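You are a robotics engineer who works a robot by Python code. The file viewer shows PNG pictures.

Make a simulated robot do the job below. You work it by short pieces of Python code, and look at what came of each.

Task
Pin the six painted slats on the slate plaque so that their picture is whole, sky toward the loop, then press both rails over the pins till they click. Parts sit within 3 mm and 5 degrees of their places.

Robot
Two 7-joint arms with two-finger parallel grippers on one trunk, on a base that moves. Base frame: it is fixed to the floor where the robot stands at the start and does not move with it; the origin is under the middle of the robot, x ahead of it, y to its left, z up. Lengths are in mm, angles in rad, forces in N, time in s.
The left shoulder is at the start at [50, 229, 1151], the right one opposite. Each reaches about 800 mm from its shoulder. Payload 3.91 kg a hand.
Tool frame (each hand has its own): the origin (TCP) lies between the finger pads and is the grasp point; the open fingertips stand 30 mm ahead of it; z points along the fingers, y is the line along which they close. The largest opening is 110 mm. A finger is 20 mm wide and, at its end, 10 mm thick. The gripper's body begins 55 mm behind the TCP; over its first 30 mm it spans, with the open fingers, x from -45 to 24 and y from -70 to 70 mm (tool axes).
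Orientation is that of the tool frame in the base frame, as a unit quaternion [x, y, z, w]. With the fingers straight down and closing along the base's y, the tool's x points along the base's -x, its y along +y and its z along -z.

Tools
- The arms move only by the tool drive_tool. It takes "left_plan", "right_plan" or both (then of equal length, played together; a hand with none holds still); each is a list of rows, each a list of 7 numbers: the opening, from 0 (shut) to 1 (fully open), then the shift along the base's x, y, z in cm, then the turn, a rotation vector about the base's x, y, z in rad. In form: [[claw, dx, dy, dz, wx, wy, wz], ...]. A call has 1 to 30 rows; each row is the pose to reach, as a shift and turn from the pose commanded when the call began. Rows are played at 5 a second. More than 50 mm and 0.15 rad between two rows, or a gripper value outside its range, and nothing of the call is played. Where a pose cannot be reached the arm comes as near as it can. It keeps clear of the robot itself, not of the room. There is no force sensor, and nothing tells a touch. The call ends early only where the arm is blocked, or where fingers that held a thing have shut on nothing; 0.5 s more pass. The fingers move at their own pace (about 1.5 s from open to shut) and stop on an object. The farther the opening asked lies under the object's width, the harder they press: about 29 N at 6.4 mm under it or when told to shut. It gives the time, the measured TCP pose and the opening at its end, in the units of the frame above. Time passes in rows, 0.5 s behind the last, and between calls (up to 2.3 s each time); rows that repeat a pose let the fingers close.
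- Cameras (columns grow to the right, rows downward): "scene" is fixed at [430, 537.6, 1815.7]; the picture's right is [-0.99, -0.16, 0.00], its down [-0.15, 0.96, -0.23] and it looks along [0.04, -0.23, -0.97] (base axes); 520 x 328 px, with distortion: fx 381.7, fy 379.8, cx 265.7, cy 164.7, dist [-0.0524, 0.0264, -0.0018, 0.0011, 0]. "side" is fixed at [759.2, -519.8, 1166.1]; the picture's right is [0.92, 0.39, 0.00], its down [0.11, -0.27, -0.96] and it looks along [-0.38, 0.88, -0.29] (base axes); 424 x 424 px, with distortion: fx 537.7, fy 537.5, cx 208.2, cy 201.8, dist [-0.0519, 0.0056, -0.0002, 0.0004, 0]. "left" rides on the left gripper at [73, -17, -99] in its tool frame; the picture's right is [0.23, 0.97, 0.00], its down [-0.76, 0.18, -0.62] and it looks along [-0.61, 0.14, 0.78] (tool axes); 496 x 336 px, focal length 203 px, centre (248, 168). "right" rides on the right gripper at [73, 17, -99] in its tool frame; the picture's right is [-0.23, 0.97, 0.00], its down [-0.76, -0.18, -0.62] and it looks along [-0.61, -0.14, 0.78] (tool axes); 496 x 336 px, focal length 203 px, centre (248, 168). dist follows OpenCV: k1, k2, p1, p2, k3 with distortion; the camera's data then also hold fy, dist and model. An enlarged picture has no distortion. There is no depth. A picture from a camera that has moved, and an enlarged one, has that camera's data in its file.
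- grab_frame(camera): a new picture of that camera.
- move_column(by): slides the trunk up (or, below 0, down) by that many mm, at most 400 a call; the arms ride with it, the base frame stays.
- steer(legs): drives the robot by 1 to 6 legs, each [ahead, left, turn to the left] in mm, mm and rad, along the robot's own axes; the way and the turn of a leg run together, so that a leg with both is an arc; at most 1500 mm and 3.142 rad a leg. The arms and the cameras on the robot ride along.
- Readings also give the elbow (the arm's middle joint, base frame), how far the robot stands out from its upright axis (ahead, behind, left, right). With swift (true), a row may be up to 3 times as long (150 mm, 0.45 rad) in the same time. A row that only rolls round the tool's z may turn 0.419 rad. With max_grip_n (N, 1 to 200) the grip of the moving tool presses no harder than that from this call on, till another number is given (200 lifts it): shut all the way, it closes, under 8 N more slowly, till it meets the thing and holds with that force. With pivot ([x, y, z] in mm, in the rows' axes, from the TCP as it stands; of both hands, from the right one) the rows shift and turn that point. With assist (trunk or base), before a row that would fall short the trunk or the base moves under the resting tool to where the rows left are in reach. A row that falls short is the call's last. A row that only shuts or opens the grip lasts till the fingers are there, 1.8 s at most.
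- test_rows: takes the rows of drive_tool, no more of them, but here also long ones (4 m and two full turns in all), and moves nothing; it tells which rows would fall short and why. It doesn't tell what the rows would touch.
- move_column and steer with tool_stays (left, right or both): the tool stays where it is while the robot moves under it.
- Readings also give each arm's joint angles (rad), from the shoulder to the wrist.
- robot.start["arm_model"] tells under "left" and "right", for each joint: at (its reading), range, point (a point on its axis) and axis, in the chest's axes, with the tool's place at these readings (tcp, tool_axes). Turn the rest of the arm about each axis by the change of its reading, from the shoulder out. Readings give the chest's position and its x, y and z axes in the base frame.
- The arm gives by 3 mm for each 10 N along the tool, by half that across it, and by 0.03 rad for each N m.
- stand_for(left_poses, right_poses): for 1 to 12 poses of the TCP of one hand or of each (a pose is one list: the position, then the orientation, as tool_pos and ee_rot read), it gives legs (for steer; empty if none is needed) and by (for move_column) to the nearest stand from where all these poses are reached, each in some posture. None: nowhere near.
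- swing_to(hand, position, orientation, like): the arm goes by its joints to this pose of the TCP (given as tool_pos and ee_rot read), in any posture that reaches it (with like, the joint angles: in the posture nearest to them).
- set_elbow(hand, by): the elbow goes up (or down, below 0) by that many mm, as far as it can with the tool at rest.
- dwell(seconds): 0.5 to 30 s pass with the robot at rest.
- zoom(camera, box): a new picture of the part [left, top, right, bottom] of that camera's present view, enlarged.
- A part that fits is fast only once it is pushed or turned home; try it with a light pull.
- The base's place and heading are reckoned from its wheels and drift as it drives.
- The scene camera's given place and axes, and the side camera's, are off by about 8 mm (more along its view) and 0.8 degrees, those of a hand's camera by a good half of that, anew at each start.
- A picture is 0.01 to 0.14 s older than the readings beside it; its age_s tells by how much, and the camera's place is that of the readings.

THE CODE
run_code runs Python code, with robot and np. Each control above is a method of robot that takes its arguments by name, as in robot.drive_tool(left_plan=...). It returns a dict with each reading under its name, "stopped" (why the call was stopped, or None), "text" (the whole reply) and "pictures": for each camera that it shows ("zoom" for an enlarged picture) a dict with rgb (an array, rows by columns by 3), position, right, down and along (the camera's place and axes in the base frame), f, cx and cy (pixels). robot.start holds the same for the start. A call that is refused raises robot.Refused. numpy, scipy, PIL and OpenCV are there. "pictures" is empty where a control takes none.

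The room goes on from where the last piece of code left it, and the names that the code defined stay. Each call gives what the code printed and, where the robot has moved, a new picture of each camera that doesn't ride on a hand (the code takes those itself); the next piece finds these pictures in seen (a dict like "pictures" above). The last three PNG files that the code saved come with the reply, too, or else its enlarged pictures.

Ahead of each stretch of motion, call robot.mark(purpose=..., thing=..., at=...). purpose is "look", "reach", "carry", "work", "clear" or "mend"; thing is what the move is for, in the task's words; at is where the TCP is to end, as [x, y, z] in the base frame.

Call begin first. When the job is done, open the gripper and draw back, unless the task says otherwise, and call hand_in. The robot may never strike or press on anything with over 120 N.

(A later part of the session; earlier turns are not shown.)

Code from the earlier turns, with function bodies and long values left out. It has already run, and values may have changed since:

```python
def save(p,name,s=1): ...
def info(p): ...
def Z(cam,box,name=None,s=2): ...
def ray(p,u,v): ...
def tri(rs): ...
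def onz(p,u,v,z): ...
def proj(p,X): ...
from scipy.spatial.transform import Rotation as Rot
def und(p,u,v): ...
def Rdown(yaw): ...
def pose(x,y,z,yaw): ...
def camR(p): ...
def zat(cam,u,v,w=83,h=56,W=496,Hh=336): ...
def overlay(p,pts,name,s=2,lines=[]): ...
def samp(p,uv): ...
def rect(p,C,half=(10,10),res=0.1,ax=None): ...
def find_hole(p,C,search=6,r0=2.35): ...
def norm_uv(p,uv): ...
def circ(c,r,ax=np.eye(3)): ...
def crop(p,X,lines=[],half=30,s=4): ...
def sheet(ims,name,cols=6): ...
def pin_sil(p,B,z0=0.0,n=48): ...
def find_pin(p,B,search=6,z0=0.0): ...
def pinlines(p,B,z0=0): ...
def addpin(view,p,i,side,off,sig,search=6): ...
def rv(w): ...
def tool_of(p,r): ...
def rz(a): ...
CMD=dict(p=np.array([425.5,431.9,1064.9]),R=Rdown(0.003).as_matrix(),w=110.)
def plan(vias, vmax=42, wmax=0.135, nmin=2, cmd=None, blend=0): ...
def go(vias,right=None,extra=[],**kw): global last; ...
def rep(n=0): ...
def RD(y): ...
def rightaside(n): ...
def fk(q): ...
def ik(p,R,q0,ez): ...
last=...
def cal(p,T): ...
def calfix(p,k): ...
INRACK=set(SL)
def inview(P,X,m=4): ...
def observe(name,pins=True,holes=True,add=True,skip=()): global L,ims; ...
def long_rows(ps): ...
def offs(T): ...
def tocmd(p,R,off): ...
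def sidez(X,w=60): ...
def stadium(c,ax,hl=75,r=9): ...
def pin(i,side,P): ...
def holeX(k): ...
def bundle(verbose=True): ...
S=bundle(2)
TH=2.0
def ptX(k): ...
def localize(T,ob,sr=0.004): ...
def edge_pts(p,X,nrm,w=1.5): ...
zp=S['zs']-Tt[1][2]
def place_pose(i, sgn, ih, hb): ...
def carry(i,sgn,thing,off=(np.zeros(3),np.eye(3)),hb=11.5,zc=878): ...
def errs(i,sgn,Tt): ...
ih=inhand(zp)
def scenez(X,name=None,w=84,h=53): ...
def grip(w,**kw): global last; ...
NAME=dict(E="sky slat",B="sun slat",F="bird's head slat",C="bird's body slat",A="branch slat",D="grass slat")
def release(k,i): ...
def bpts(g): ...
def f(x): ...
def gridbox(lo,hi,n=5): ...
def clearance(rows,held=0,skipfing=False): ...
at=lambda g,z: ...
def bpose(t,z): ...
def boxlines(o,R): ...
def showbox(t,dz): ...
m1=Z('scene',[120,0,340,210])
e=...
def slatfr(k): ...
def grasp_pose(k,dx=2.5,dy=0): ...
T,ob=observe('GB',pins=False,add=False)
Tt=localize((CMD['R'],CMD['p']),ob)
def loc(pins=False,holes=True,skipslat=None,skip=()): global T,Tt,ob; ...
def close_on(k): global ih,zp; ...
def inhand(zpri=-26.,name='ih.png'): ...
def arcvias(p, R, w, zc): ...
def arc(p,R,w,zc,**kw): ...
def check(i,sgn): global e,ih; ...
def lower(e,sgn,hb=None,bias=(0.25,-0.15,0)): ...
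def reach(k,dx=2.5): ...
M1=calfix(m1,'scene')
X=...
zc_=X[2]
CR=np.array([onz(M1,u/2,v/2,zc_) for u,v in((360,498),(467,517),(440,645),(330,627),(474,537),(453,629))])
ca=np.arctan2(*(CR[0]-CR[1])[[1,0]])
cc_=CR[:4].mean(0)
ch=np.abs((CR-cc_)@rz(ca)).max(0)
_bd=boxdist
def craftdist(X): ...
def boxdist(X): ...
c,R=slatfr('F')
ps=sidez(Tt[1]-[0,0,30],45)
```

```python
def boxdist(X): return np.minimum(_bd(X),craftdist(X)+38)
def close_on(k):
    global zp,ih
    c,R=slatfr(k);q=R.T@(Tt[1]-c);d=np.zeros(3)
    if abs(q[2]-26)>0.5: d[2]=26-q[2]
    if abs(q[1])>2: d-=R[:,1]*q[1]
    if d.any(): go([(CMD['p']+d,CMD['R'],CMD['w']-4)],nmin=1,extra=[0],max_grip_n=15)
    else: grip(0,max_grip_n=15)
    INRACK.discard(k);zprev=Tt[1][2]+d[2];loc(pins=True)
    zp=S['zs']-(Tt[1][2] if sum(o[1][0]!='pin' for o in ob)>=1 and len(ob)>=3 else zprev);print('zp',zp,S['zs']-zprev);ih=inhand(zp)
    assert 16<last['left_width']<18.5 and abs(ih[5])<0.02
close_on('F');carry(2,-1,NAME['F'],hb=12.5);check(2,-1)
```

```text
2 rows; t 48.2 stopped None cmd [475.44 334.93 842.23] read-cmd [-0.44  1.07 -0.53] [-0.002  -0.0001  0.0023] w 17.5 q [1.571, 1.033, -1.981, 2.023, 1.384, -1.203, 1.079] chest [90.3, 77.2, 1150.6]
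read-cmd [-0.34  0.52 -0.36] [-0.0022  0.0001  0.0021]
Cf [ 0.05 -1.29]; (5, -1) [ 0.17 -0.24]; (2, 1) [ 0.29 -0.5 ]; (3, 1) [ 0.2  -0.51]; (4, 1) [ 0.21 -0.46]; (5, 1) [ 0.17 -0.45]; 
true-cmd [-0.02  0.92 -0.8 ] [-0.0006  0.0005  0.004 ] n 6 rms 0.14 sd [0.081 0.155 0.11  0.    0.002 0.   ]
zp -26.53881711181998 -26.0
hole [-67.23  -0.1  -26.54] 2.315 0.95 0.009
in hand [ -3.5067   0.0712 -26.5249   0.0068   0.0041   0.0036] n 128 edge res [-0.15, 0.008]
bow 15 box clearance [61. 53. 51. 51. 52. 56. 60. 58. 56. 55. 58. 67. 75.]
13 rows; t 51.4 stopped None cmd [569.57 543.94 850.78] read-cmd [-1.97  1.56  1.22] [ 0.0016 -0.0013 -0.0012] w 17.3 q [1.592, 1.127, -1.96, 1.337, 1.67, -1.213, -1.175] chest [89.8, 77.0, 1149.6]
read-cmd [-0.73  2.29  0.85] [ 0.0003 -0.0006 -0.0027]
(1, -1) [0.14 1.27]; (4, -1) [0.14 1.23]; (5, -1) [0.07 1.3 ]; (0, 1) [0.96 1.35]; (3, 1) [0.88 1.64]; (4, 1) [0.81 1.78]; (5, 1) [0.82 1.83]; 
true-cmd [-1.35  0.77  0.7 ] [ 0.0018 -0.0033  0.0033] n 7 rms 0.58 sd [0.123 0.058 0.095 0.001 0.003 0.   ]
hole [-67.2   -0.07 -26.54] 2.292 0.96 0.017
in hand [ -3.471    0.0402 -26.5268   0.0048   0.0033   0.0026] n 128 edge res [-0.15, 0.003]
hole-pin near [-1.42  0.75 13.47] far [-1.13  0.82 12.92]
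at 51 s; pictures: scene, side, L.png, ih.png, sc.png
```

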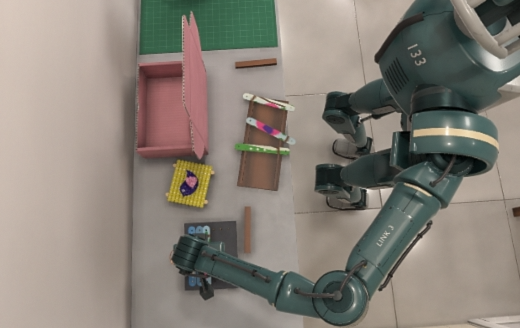

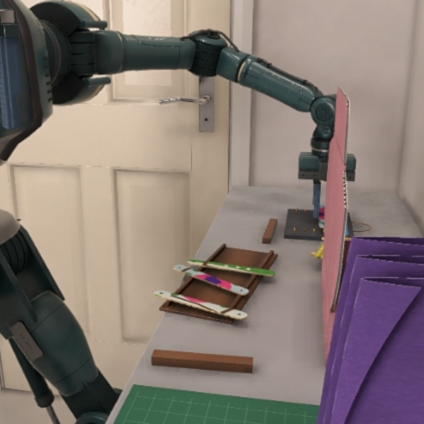

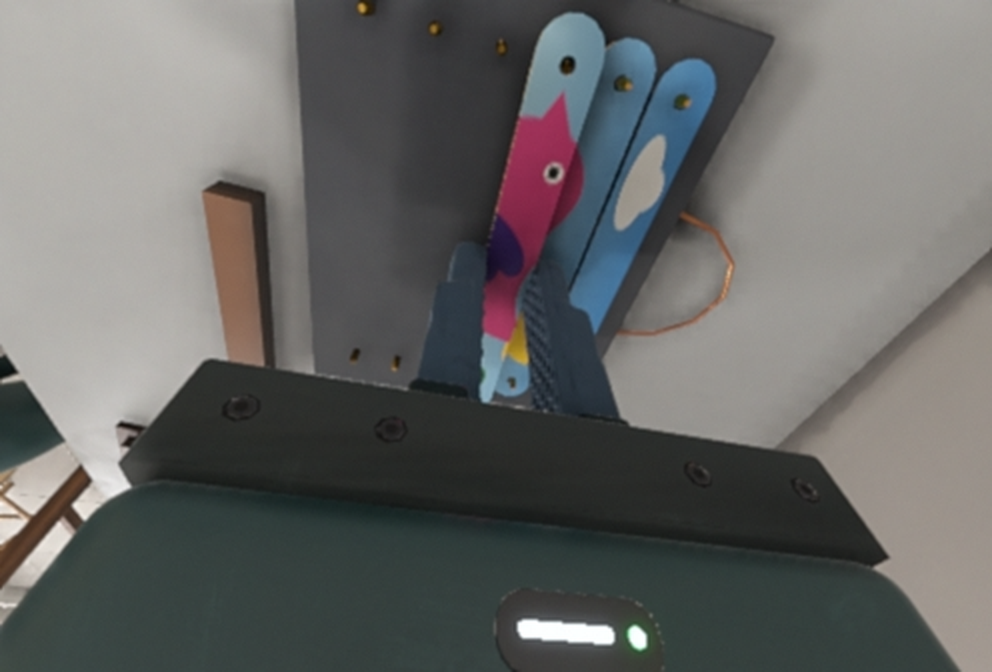

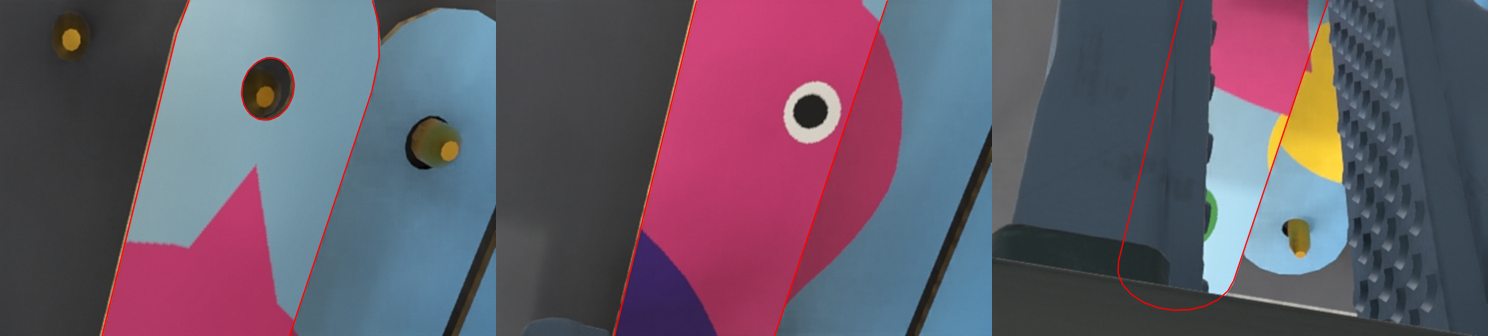

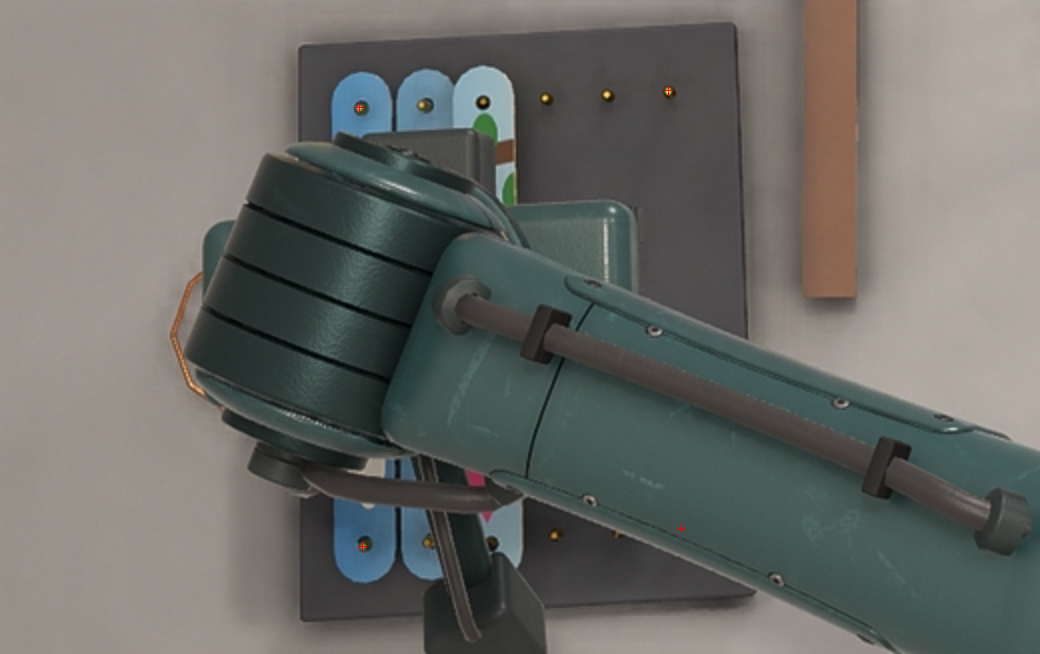

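```python
def lower(e,sgn,hb=None,gain=1.0):
    if hb is None: hb=(30+zp-TH)+2.3
    d=-e.mean(0);d[:2]*=gain;d[2]+=hb
    nx=rz(S['PL']['a'])[:,0];dyaw=sgn*((e[1]-e[0])@nx)/(2*S['h'])
    R=rz(dyaw)@CMD['R'];p=CMD['p']+d;print('corr',d.round(2),round(dyaw,4))
    if hb>8: return go([(p,R,0)],vmax=4)
    q=p.copy();q[2]=CMD['p'][2]-max(0.7,e[:,2].min()-9.5)
    return go([(q,R,0),(p,R,0)],vmax=4)
lower(e,-1,9.6,0.8);check(2,-1)
```

```text
corr [ 1.02 -0.63 -3.6 ] -0.0023
3 rows; t 52.1 stopped None cmd [570.59 543.31 847.18] read-cmd [0.61 2.49 1.82] [ 0.0016 -0.0013  0.0012] w 17.3 q [1.581, 1.115, -1.958, 1.323, 1.674, -1.206, -1.178] chest [89.9, 77.1, 1149.6]
read-cmd [0.74 2.03 0.77] [ 0.0013 -0.0004 -0.0002]
(1, -1) [0.52 1.39]; (4, -1) [0.64 1.3 ]; (5, -1) [0.61 1.3 ]; (0, 1) [0.94 1.28]; (3, 1) [0.9  1.37]; (4, 1) [0.85 1.44]; 
true-cmd [-0.12  0.74  0.73] [ 0.0003 -0.0035  0.002 ] n 6 rms 0.28 sd [0.095 0.053 0.083 0.001 0.002 0.   ]
hole [-67.2   -0.07 -26.54] 2.293 0.95 0.015
in hand [ -3.4753   0.0489 -26.5261   0.0051   0.0035   0.0028] n 128 edge res [-0.149, 0.008]
hole-pin near [1.07 0.11 9.82] far [0.93 0.08 9.44]
at 52 s; pictures: scene, side, L.png, ih.png, sc.png
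```

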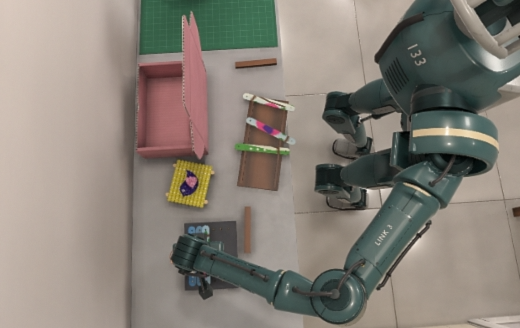

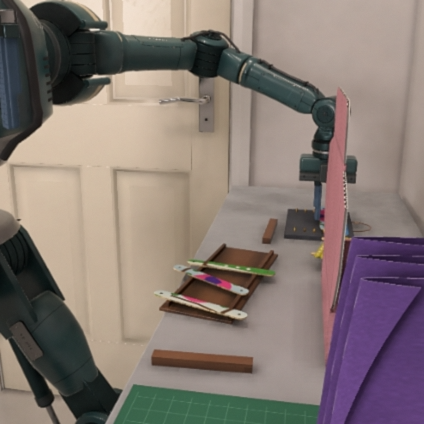

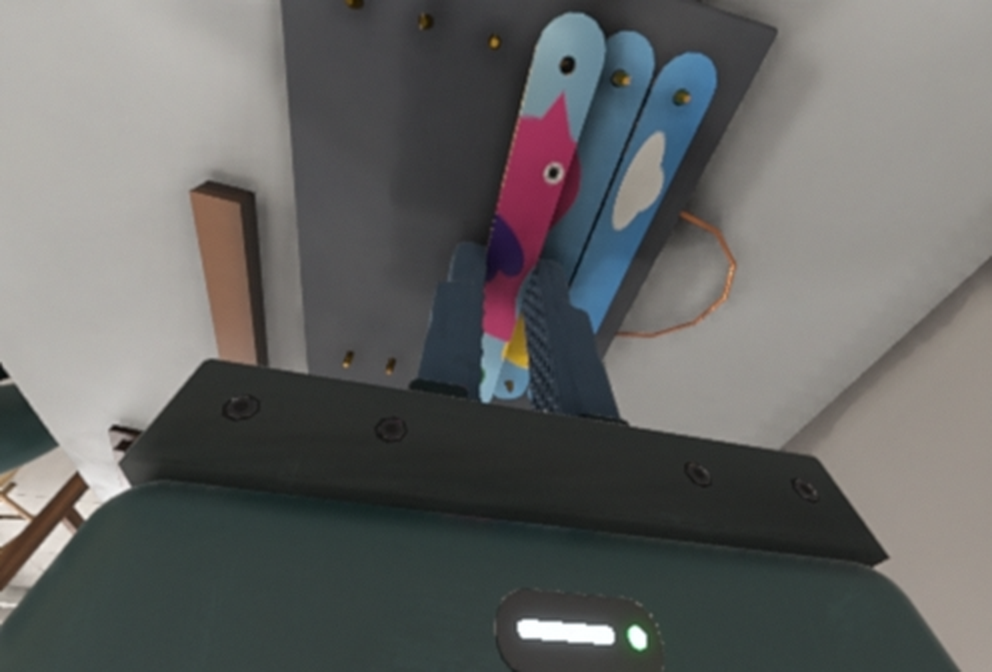

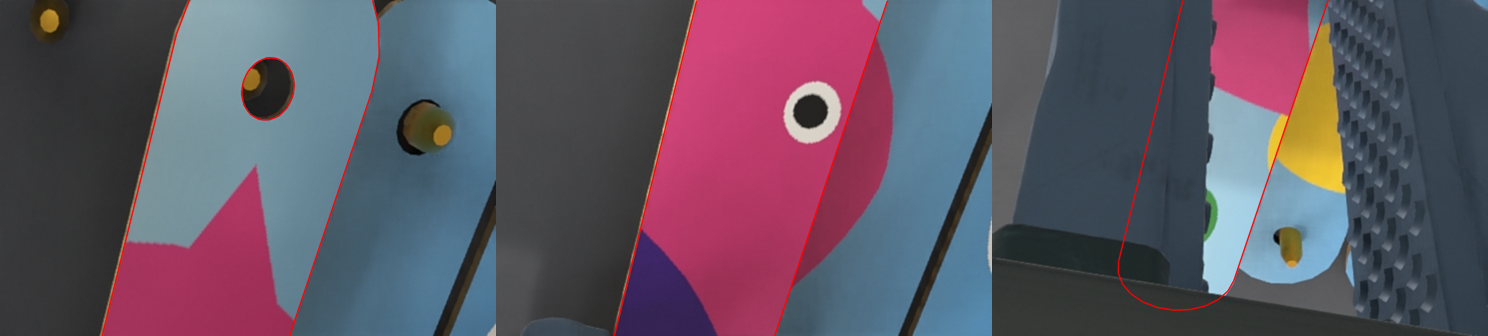

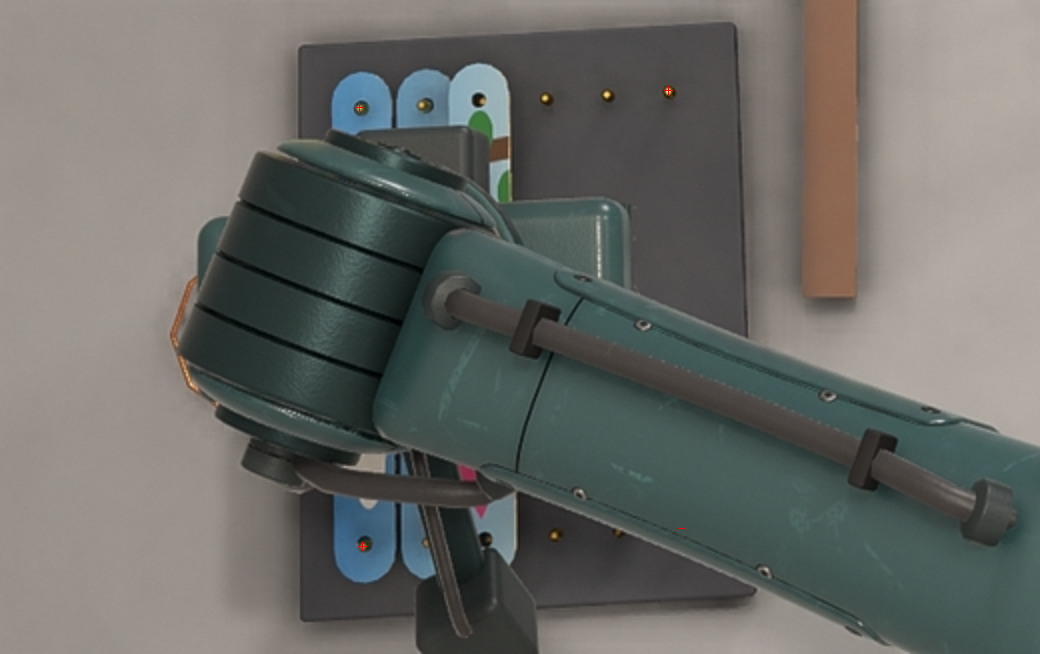

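```python
lower(e,-1,None,0.75);check(2,-1)
```

```text
corr [-0.75 -0.07 -5.87] 0.0012
3 rows; t 52.9 stopped None cmd [569.84 543.24 841.31] read-cmd [0.96 1.36 0.09] [0.0013 0.0016 0.    ] w 17.3 q [1.567, 1.114, -1.958, 1.319, 1.672, -1.194, -1.176] chest [89.7, 77.1, 1149.6]
read-cmd [0.59 1.21 0.37] [-0.0001  0.0012 -0.0016]
(1, -1) [-0.1   1.92]; (4, -1) [0.39 1.84]; (5, -1) [0.46 1.91]; (0, 1) [0.42 0.91]; (3, 1) [0.84 1.16]; (4, 1) [0.89 1.26]; 
true-cmd [-0.17  0.18  1.27] [ 0.0002 -0.0032  0.0016] n 6 rms 0.29 sd [0.08  0.046 0.078 0.001 0.002 0.   ]
hole [-67.22  -0.1  -26.54] 2.297 0.89 0.015
in hand [ -3.4991   0.0547 -26.5267   0.0047   0.0031   0.0032] n 128 edge res [-0.136, 0.008]
hole-pin near [ 0.18 -0.52  4.46] far [ 0.19 -0.52  4.13]
at 53 s; pictures: scene, side, L.png, ih.png, sc.png
```

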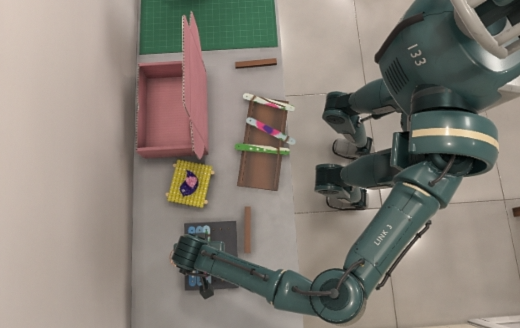

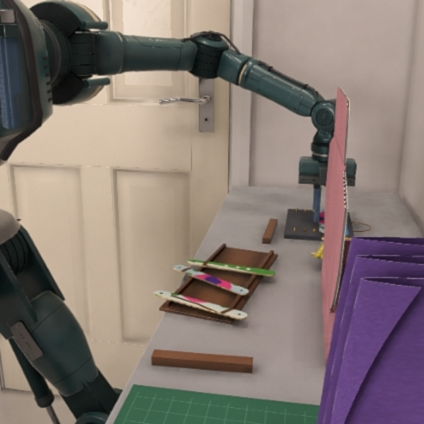

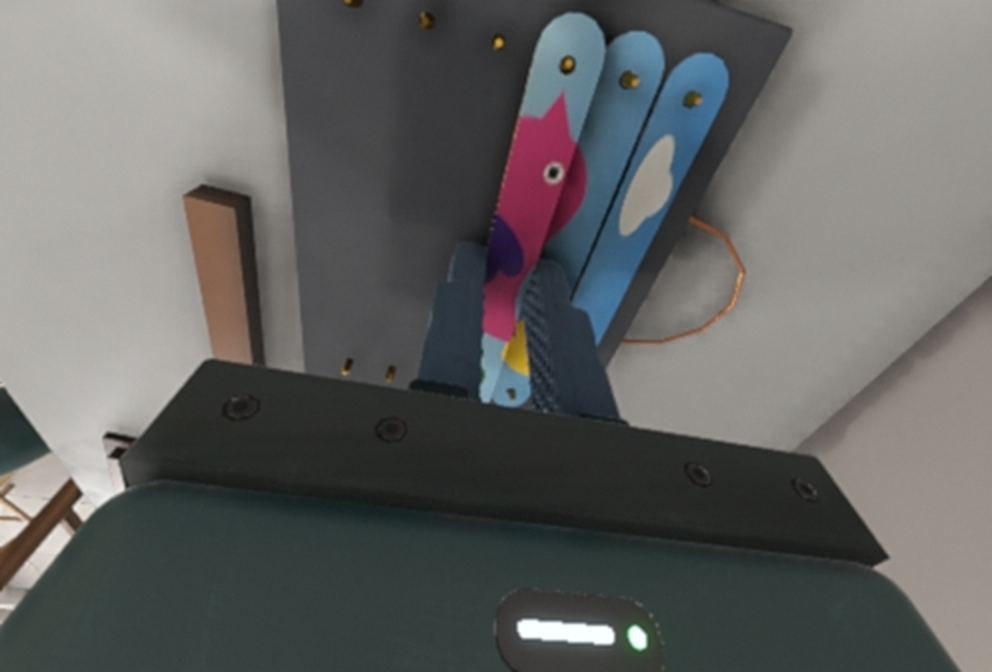

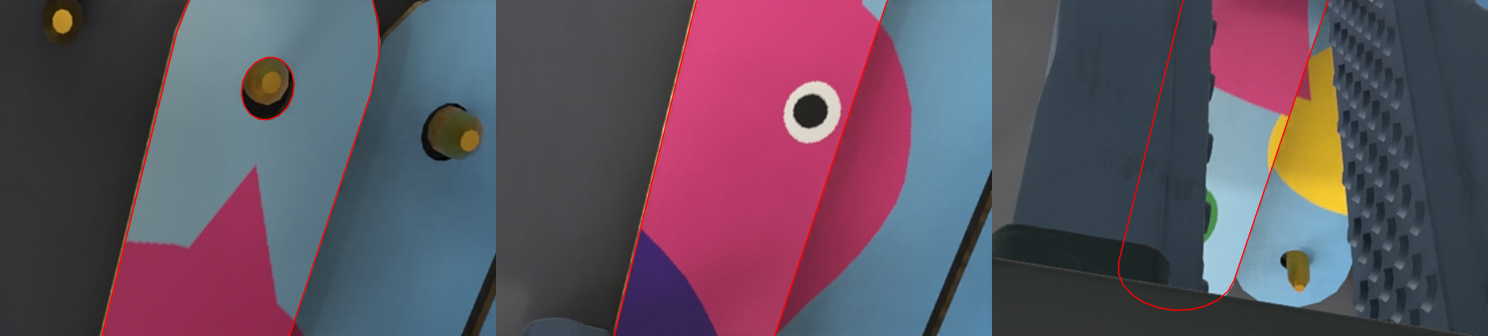

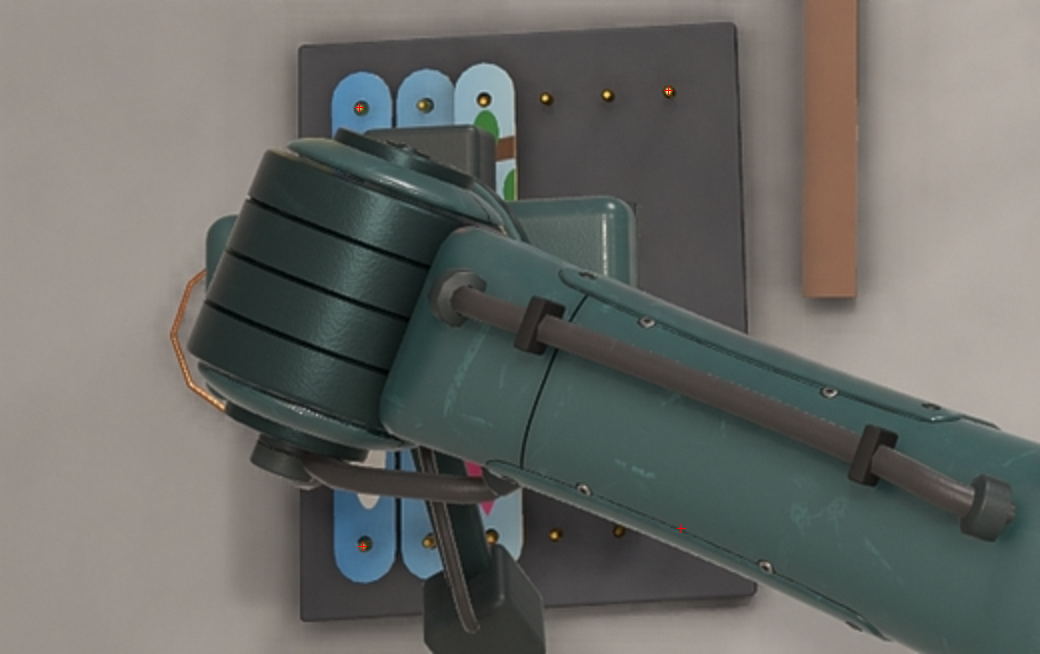

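```python
def reach(k,dx=2.5):
    pg,Rg=grasp_pose(k,dx);robot.mark(purpose="reach",thing=NAME[k],at=pg.tolist())
    arc(pg+[0,0,0.3],Rg,30,875);loc(pins=True)
    c,R=slatfr(k);print('tool in slat frame',(R.T@(Tt[1]-c)).round(2),Rot.from_matrix(Tt[0]@Rg.T).as_rotvec())
    scenez(S['PL']['c'],'sc.png',120,76)
    ps=sidez(Tt[1]-[0,0,30],45);overlay(ps,[Tt[1]+Tt[0]@np.array([x,y,30]) for x in(-10,10) for y in(-24,15.7)],'sd.png')
release('F',2);reach('C')
```

```text
1 rows; t 53.5 stopped None cmd [569.84 543.24 841.31] read-cmd [0.96 1.06 0.09] [0.0013 0.0016 0.    ] w 29.9 q [1.566, 1.114, -1.958, 1.321, 1.67, -1.192, -1.175] chest [89.7, 76.9, 1149.6]
bow 45 box clearance [133. 122. 101.  92.  81.  66.  56.  55.  64.  79.  88.  90.]
12 rows; t 56.3 stopped None cmd [463.71 192.58 841.19] read-cmd [-0.71  0.52 -1.39] [ 0.0006  0.0039 -0.0012] w 29.9 q [1.524, 0.609, -1.93, 1.997, 1.37, -1.237, 1.098] chest [90.1, 77.5, 1151.9]
read-cmd [-0.64  0.11 -1.31] [-0.0002  0.0029 -0.0028]
An [0.44 0.27]; Cf [-0.35 -0.24]; Cn [ 0.56 -0.36]; Dn [ 0.46 -0.67]; 
true-cmd [-1.31  0.31 -0.28] [ 0.0027  0.0033 -0.002 ] n 4 rms 0.64 sd [0.03  0.071 0.067 0.002 0.001 0.   ]
tool in slat frame [ 1.16 -0.12 26.02] [ 0.0027  0.0033 -0.002 ]
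at 56 s; pictures: scene, side, L.png, sc.png, sd.png
```

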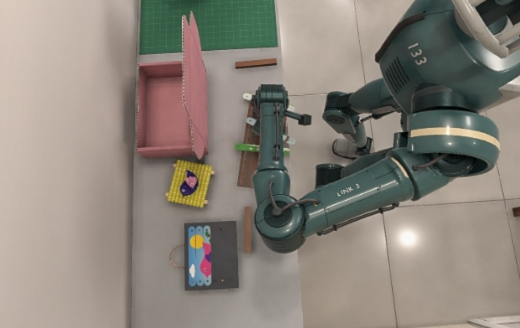

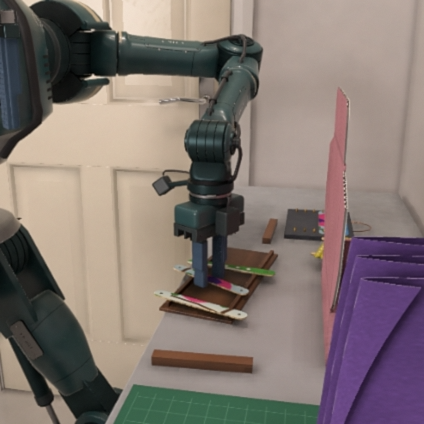

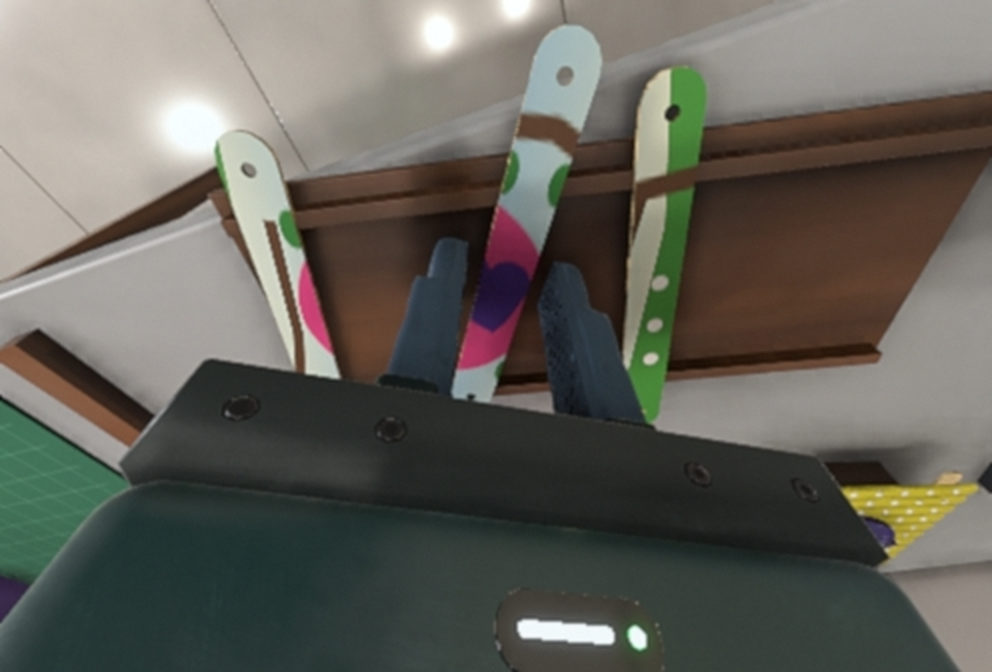

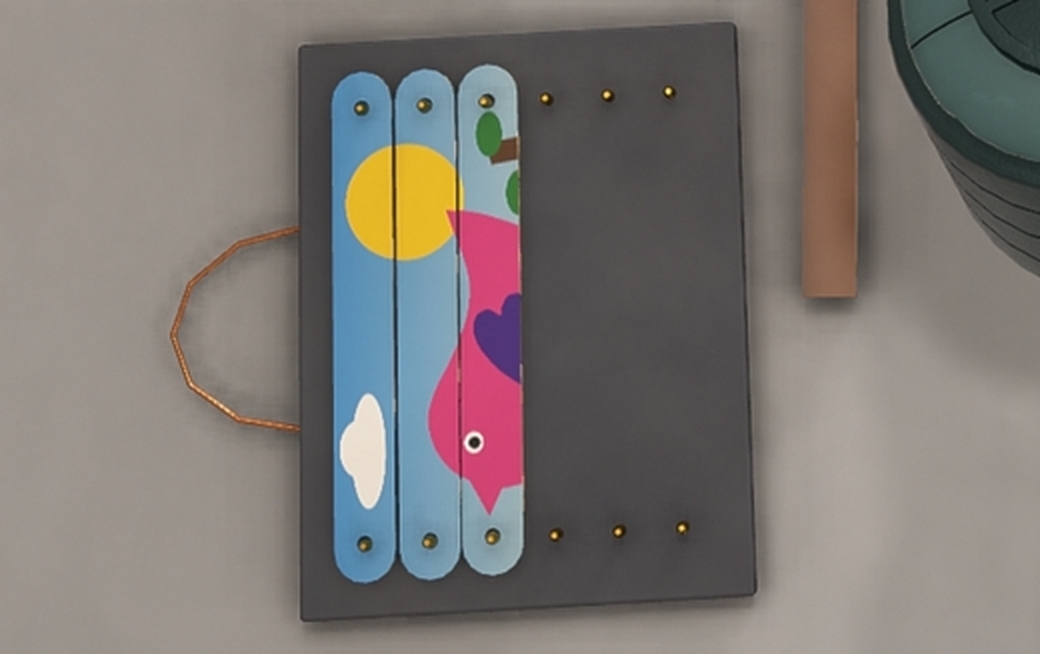

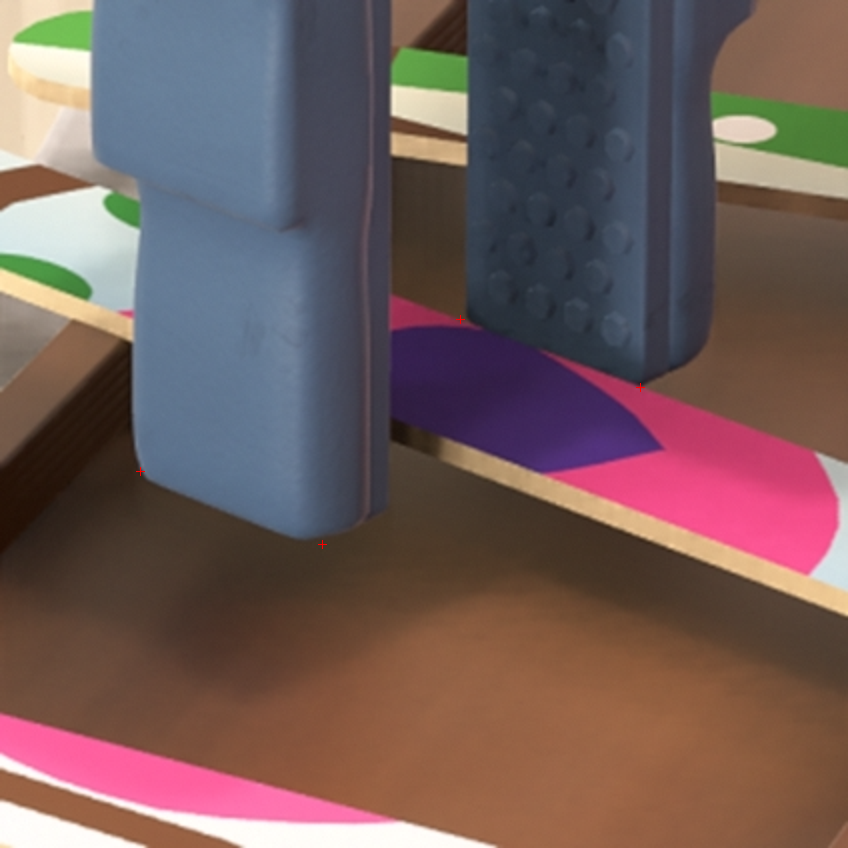

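```python
OFFP=(np.array([-0.25,-0.55,-0.6]),rz(0.002));OFFM=(np.array([-0.5,0.55,0.7]),rz(0.002))
close_on('C');carry(3,1,NAME['C'],OFFP,hb=11.5);check(3,1)
```

```text
1 rows; t 57.5 stopped None cmd [463.71 192.58 841.19] read-cmd [-0.71  0.62 -1.29] [-0.0013  0.0043 -0.0032] w 17.2 q [1.524, 0.611, -1.93, 1.997, 1.37, -1.237, 1.098] chest [90.0, 77.5, 1151.9]
read-cmd [-0.67  0.22 -1.23] [-0.0015  0.0028 -0.0039]
An [ 0.14 -0.01]; Dn [ 0.15 -0.53]; 
true-cmd [-0.96  0.51 -0.62] [-0.0006  0.0015 -0.0038] n 2 rms 0.0 sd [0.105 0.177 0.225 0.004 0.004 0.001]
zp -26.015669903877892 -26.015669903877892
hole [-65.14  -0.1  -26.02] 2.312 0.94 0.015
in hand [ -1.4161   0.0761 -26.0049   0.0068   0.0026   0.0031] n 123 edge res [-0.135, 0.012]
bow 45 box clearance [91. 92. 94. 90. 85. 79. 75. 70. 58. 57. 65. 75. 76. 80. 78. 81. 78. 81.]
18 rows; t 61.6 stopped None cmd [550.64 545.35 849.86] read-cmd [-0.84  1.15 -1.06] [ 0.0034 -0.0053  0.0016] w 17.2 q [1.52, 1.201, -1.864, 1.424, 1.599, -1.227, 2.002] chest [91.2, 77.0, 1150.7]
read-cmd [-0.7   0.98 -0.05] [ 0.003  -0.0049  0.0017]
(2, -1) [ 0.52 -0.53]; (4, -1) [ 0.46 -0.36]; (5, -1) [ 0.45 -0.31]; (4, 1) [ 0.7  -0.24]; 
true-cmd [-1.3   1.41 -0.16] [ 0.0019 -0.0031  0.0045] n 4 rms 0.59 sd [0.155 0.077 0.16  0.002 0.004 0.001]
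hole [-65.13  -0.05 -26.02] 2.278 0.97 0.006
in hand [ -1.4085   0.0802 -26.0062   0.0072   0.0023   0.0024] n 123 edge res [-0.134, 0.014]
hole-pin near [-0.88  2.03 12.01] far [-1.09  1.99 11.87]
at 62 s; pictures: scene, side, L.png, ih.png, sc.png
```

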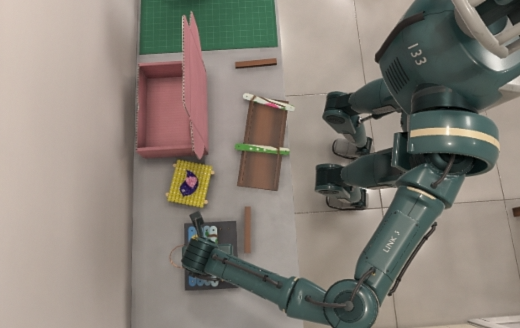

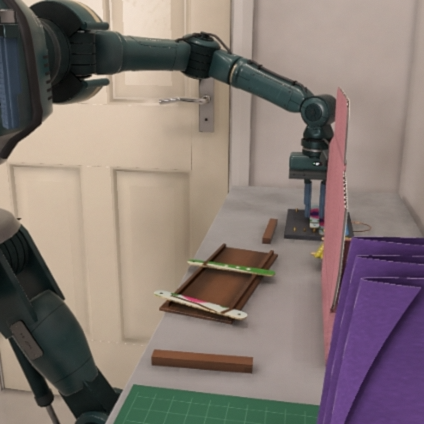

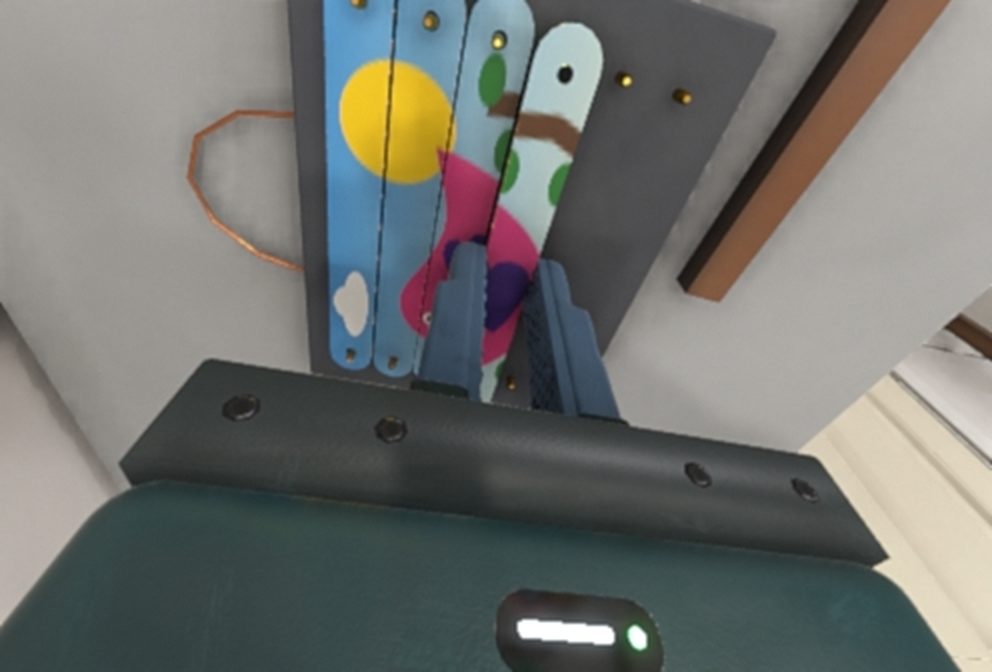

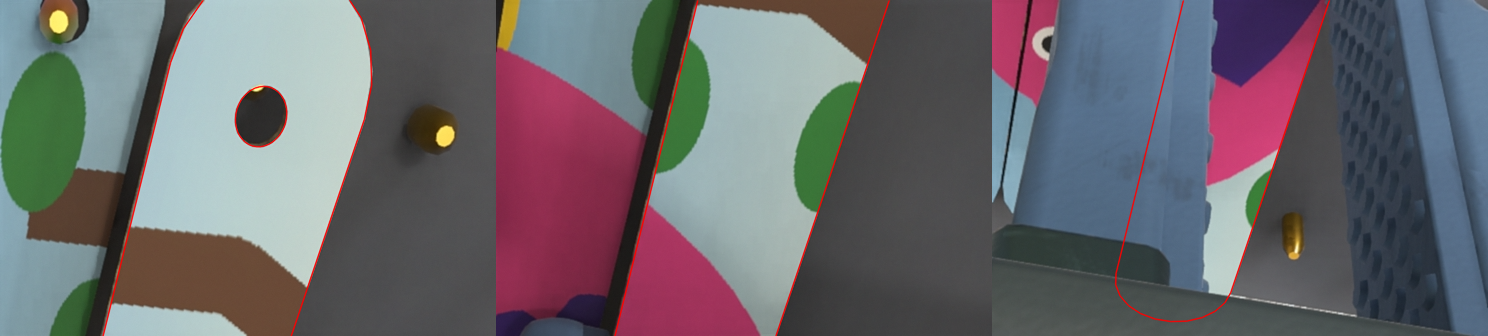

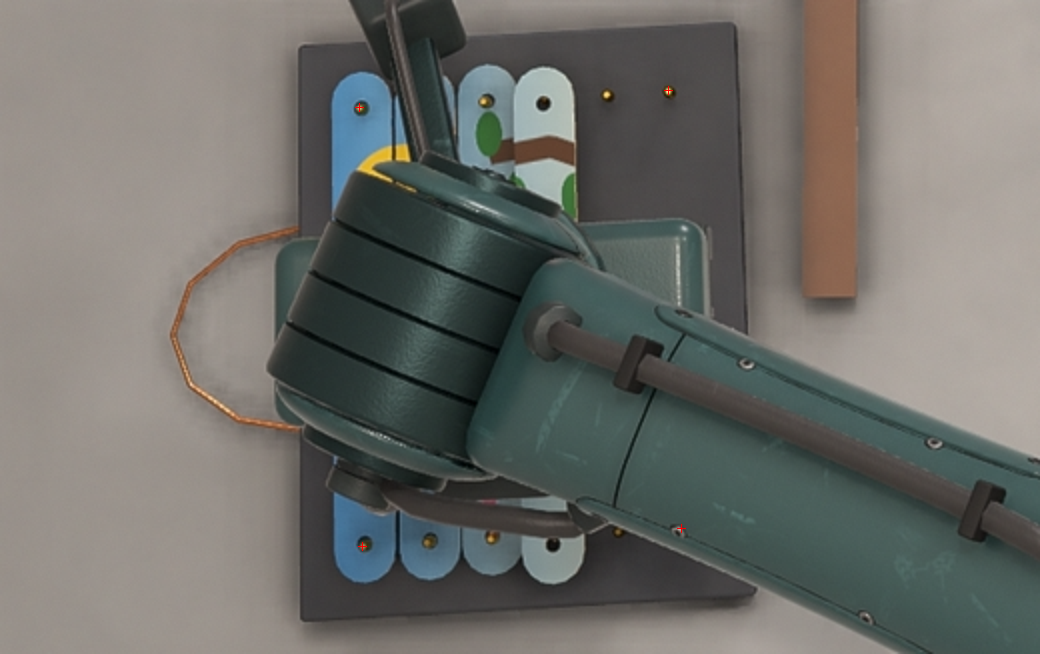

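```python
def seat(i,sgn):
    if np.linalg.norm(e[:,:2],axis=1).max()>1.05:
        lower(e,sgn,9.6,0.7);check(i,sgn)
    if np.linalg.norm(e[:,:2],axis=1).max()<=1.05:
        lower(e,sgn,None,0.75);check(i,sgn)
seat(3,1)
```

```text
corr [ 0.69 -1.41 -2.34] -0.0017
2 rows; t 62.3 stopped None cmd [551.33 543.94 847.52] read-cmd [-0.23  0.26  0.48] [ 0.0034 -0.0053  0.0033] w 17.2 q [1.515, 1.194, -1.866, 1.421, 1.599, -1.222, 2.005] chest [91.2, 77.1, 1150.7]
read-cmd [ 0.15  0.39 -0.07] [ 0.0036 -0.0051  0.0022]
(0, -1) [ 0.86 -0.71]; (2, -1) [ 0.98 -0.6 ]; (4, -1) [ 0.82 -0.48]; (5, -1) [ 0.78 -0.45]; (0, 1) [ 1.16 -0.45]; (4, 1) [ 0.85 -0.06]; 
true-cmd [-1.01  0.96 -0.28] [ 0.0019 -0.0094  0.0043] n 6 rms 0.6 sd [0.104 0.053 0.08  0.001 0.002 0.001]
hole [-65.15  -0.06 -26.02] 2.284 0.86 0.005
in hand [ -1.4257   0.0709 -26.0055   0.0079   0.0024   0.0023] n 123 edge res [-0.137, 0.015]
hole-pin near [0.17 0.14 9.64] far [0.19 0.14 9.32]
corr [-0.14 -0.11 -5.2 ] 0.0002
3 rows; t 63.2 stopped None cmd [551.19 543.83 842.32] read-cmd [-0.59  0.97  1.18] [ 0.0034 -0.0053  0.0047] w 17.2 q [1.543, 1.182, -1.918, 1.414, 1.616, -1.197, 2.007] chest [90.9, 77.1, 1150.9]
read-cmd [0.65 0.47 1.19] [ 0.0033 -0.0056  0.0042]
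(0, -1) [0.48 0.05]; (2, -1) [0.78 0.18]; (4, -1) [0.81 0.29]; (5, -1) [0.89 0.32]; (0, 1) [ 0.74 -0.35]; (4, 1) [0.84 0.02]; 
true-cmd [-0.2   0.26  1.67] [ 0.0018 -0.0095  0.0051] n 6 rms 0.64 sd [0.094 0.05  0.078 0.001 0.002 0.001]
hole [-65.14  -0.01 -26.02] 2.284 0.85 0.007
in hand [ -1.4088   0.0792 -26.0079   0.007    0.0022   0.0016] n 123 edge res [-0.086, 0.01]
hole-pin near [ 0.85 -0.65  6.38] far [ 0.85 -0.66  6.07]
at 63 s; pictures: scene, side, L.png, ih.png, sc.png
```

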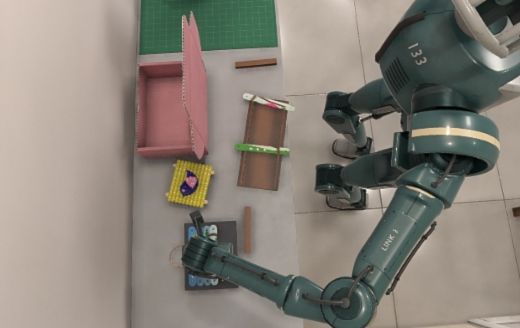

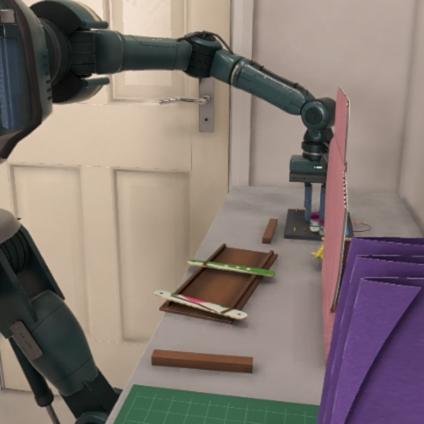

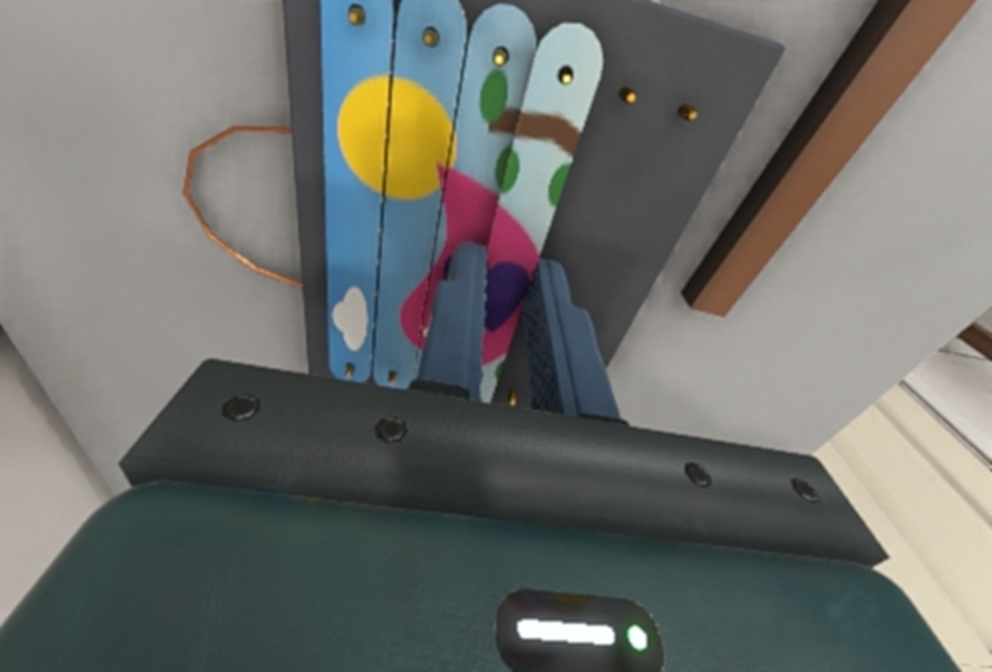

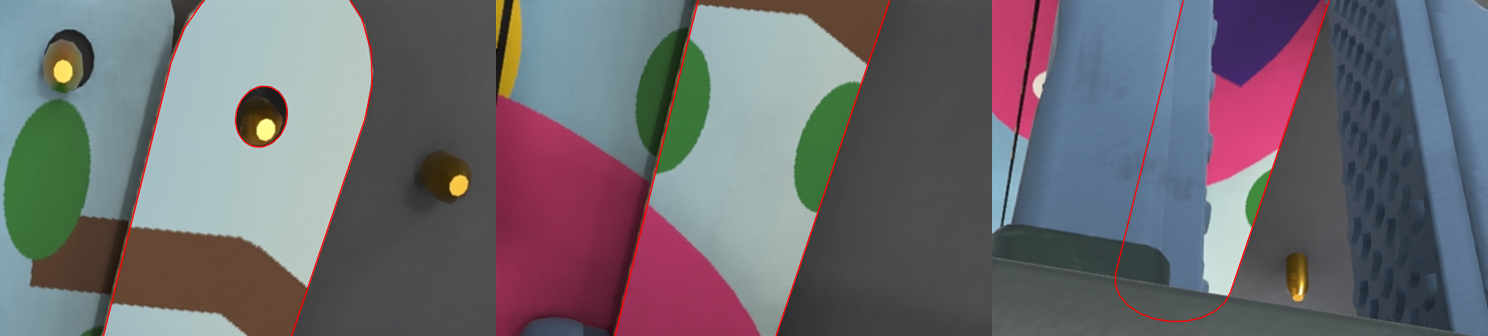

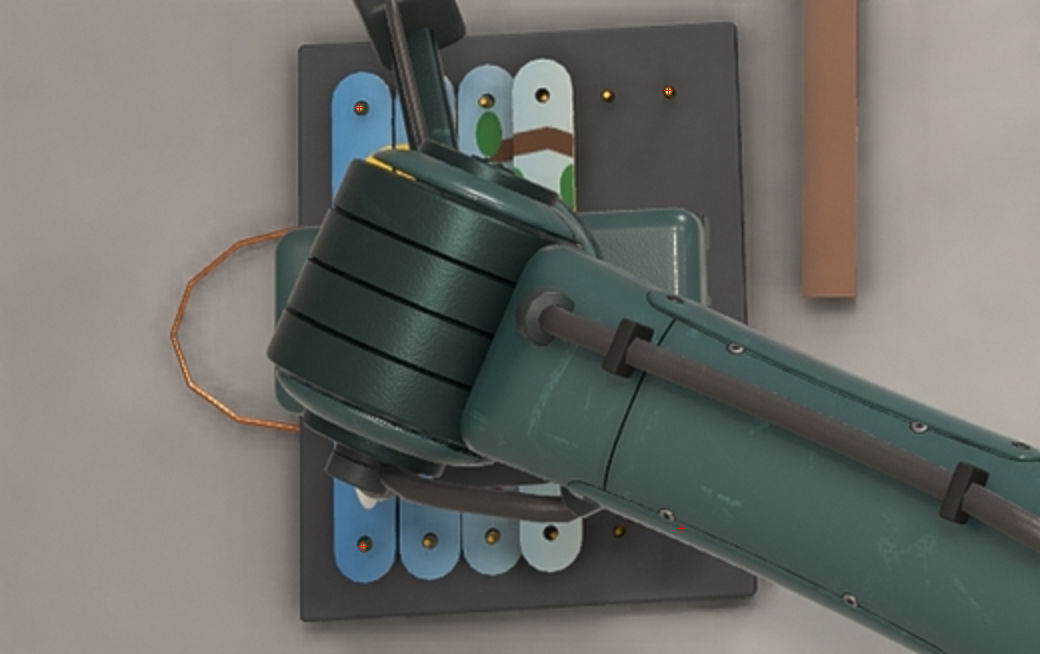

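```python
go([(CMD['p']+[-0.8,0.7,-0.6],CMD['R'],0)],nmin=1);check(3,1)
```

```text
1 rows; t 63.9 stopped None cmd [550.39 544.53 841.72] read-cmd [0.11 0.27 0.08] [ 0.0034 -0.0053  0.0019] w 17.2 q [1.539, 1.185, -1.918, 1.415, 1.614, -1.192, 2.004] chest [91.2, 76.9, 1150.8]
read-cmd [ 0.29 -0.66  0.08] [ 0.0029 -0.0052  0.0023]
(0, -1) [ 0.21 -0.72]; (2, -1) [ 0.4  -0.59]; (4, -1) [ 0.37 -0.47]; (5, -1) [ 0.37 -0.45]; (0, 1) [ 0.5  -0.86]; (4, 1) [ 0.43 -0.48]; 
true-cmd [-0.25 -0.12  0.25] [ 0.0018 -0.0091  0.0039] n 6 rms 0.59 sd [0.087 0.047 0.075 0.001 0.002 0.001]
hole [-65.11   0.01 -26.02] 2.292 0.83 0.015
in hand [ -1.3884   0.0703 -26.0039   0.0111   0.0041   0.0014] n 123 edge res [-0.157, 0.016]
hole-pin near [-0.09 -0.33  4.48] far [ 0.07 -0.3   3.94]
at 64 s; pictures: scene, side, L.png, ih.png, sc.png
```

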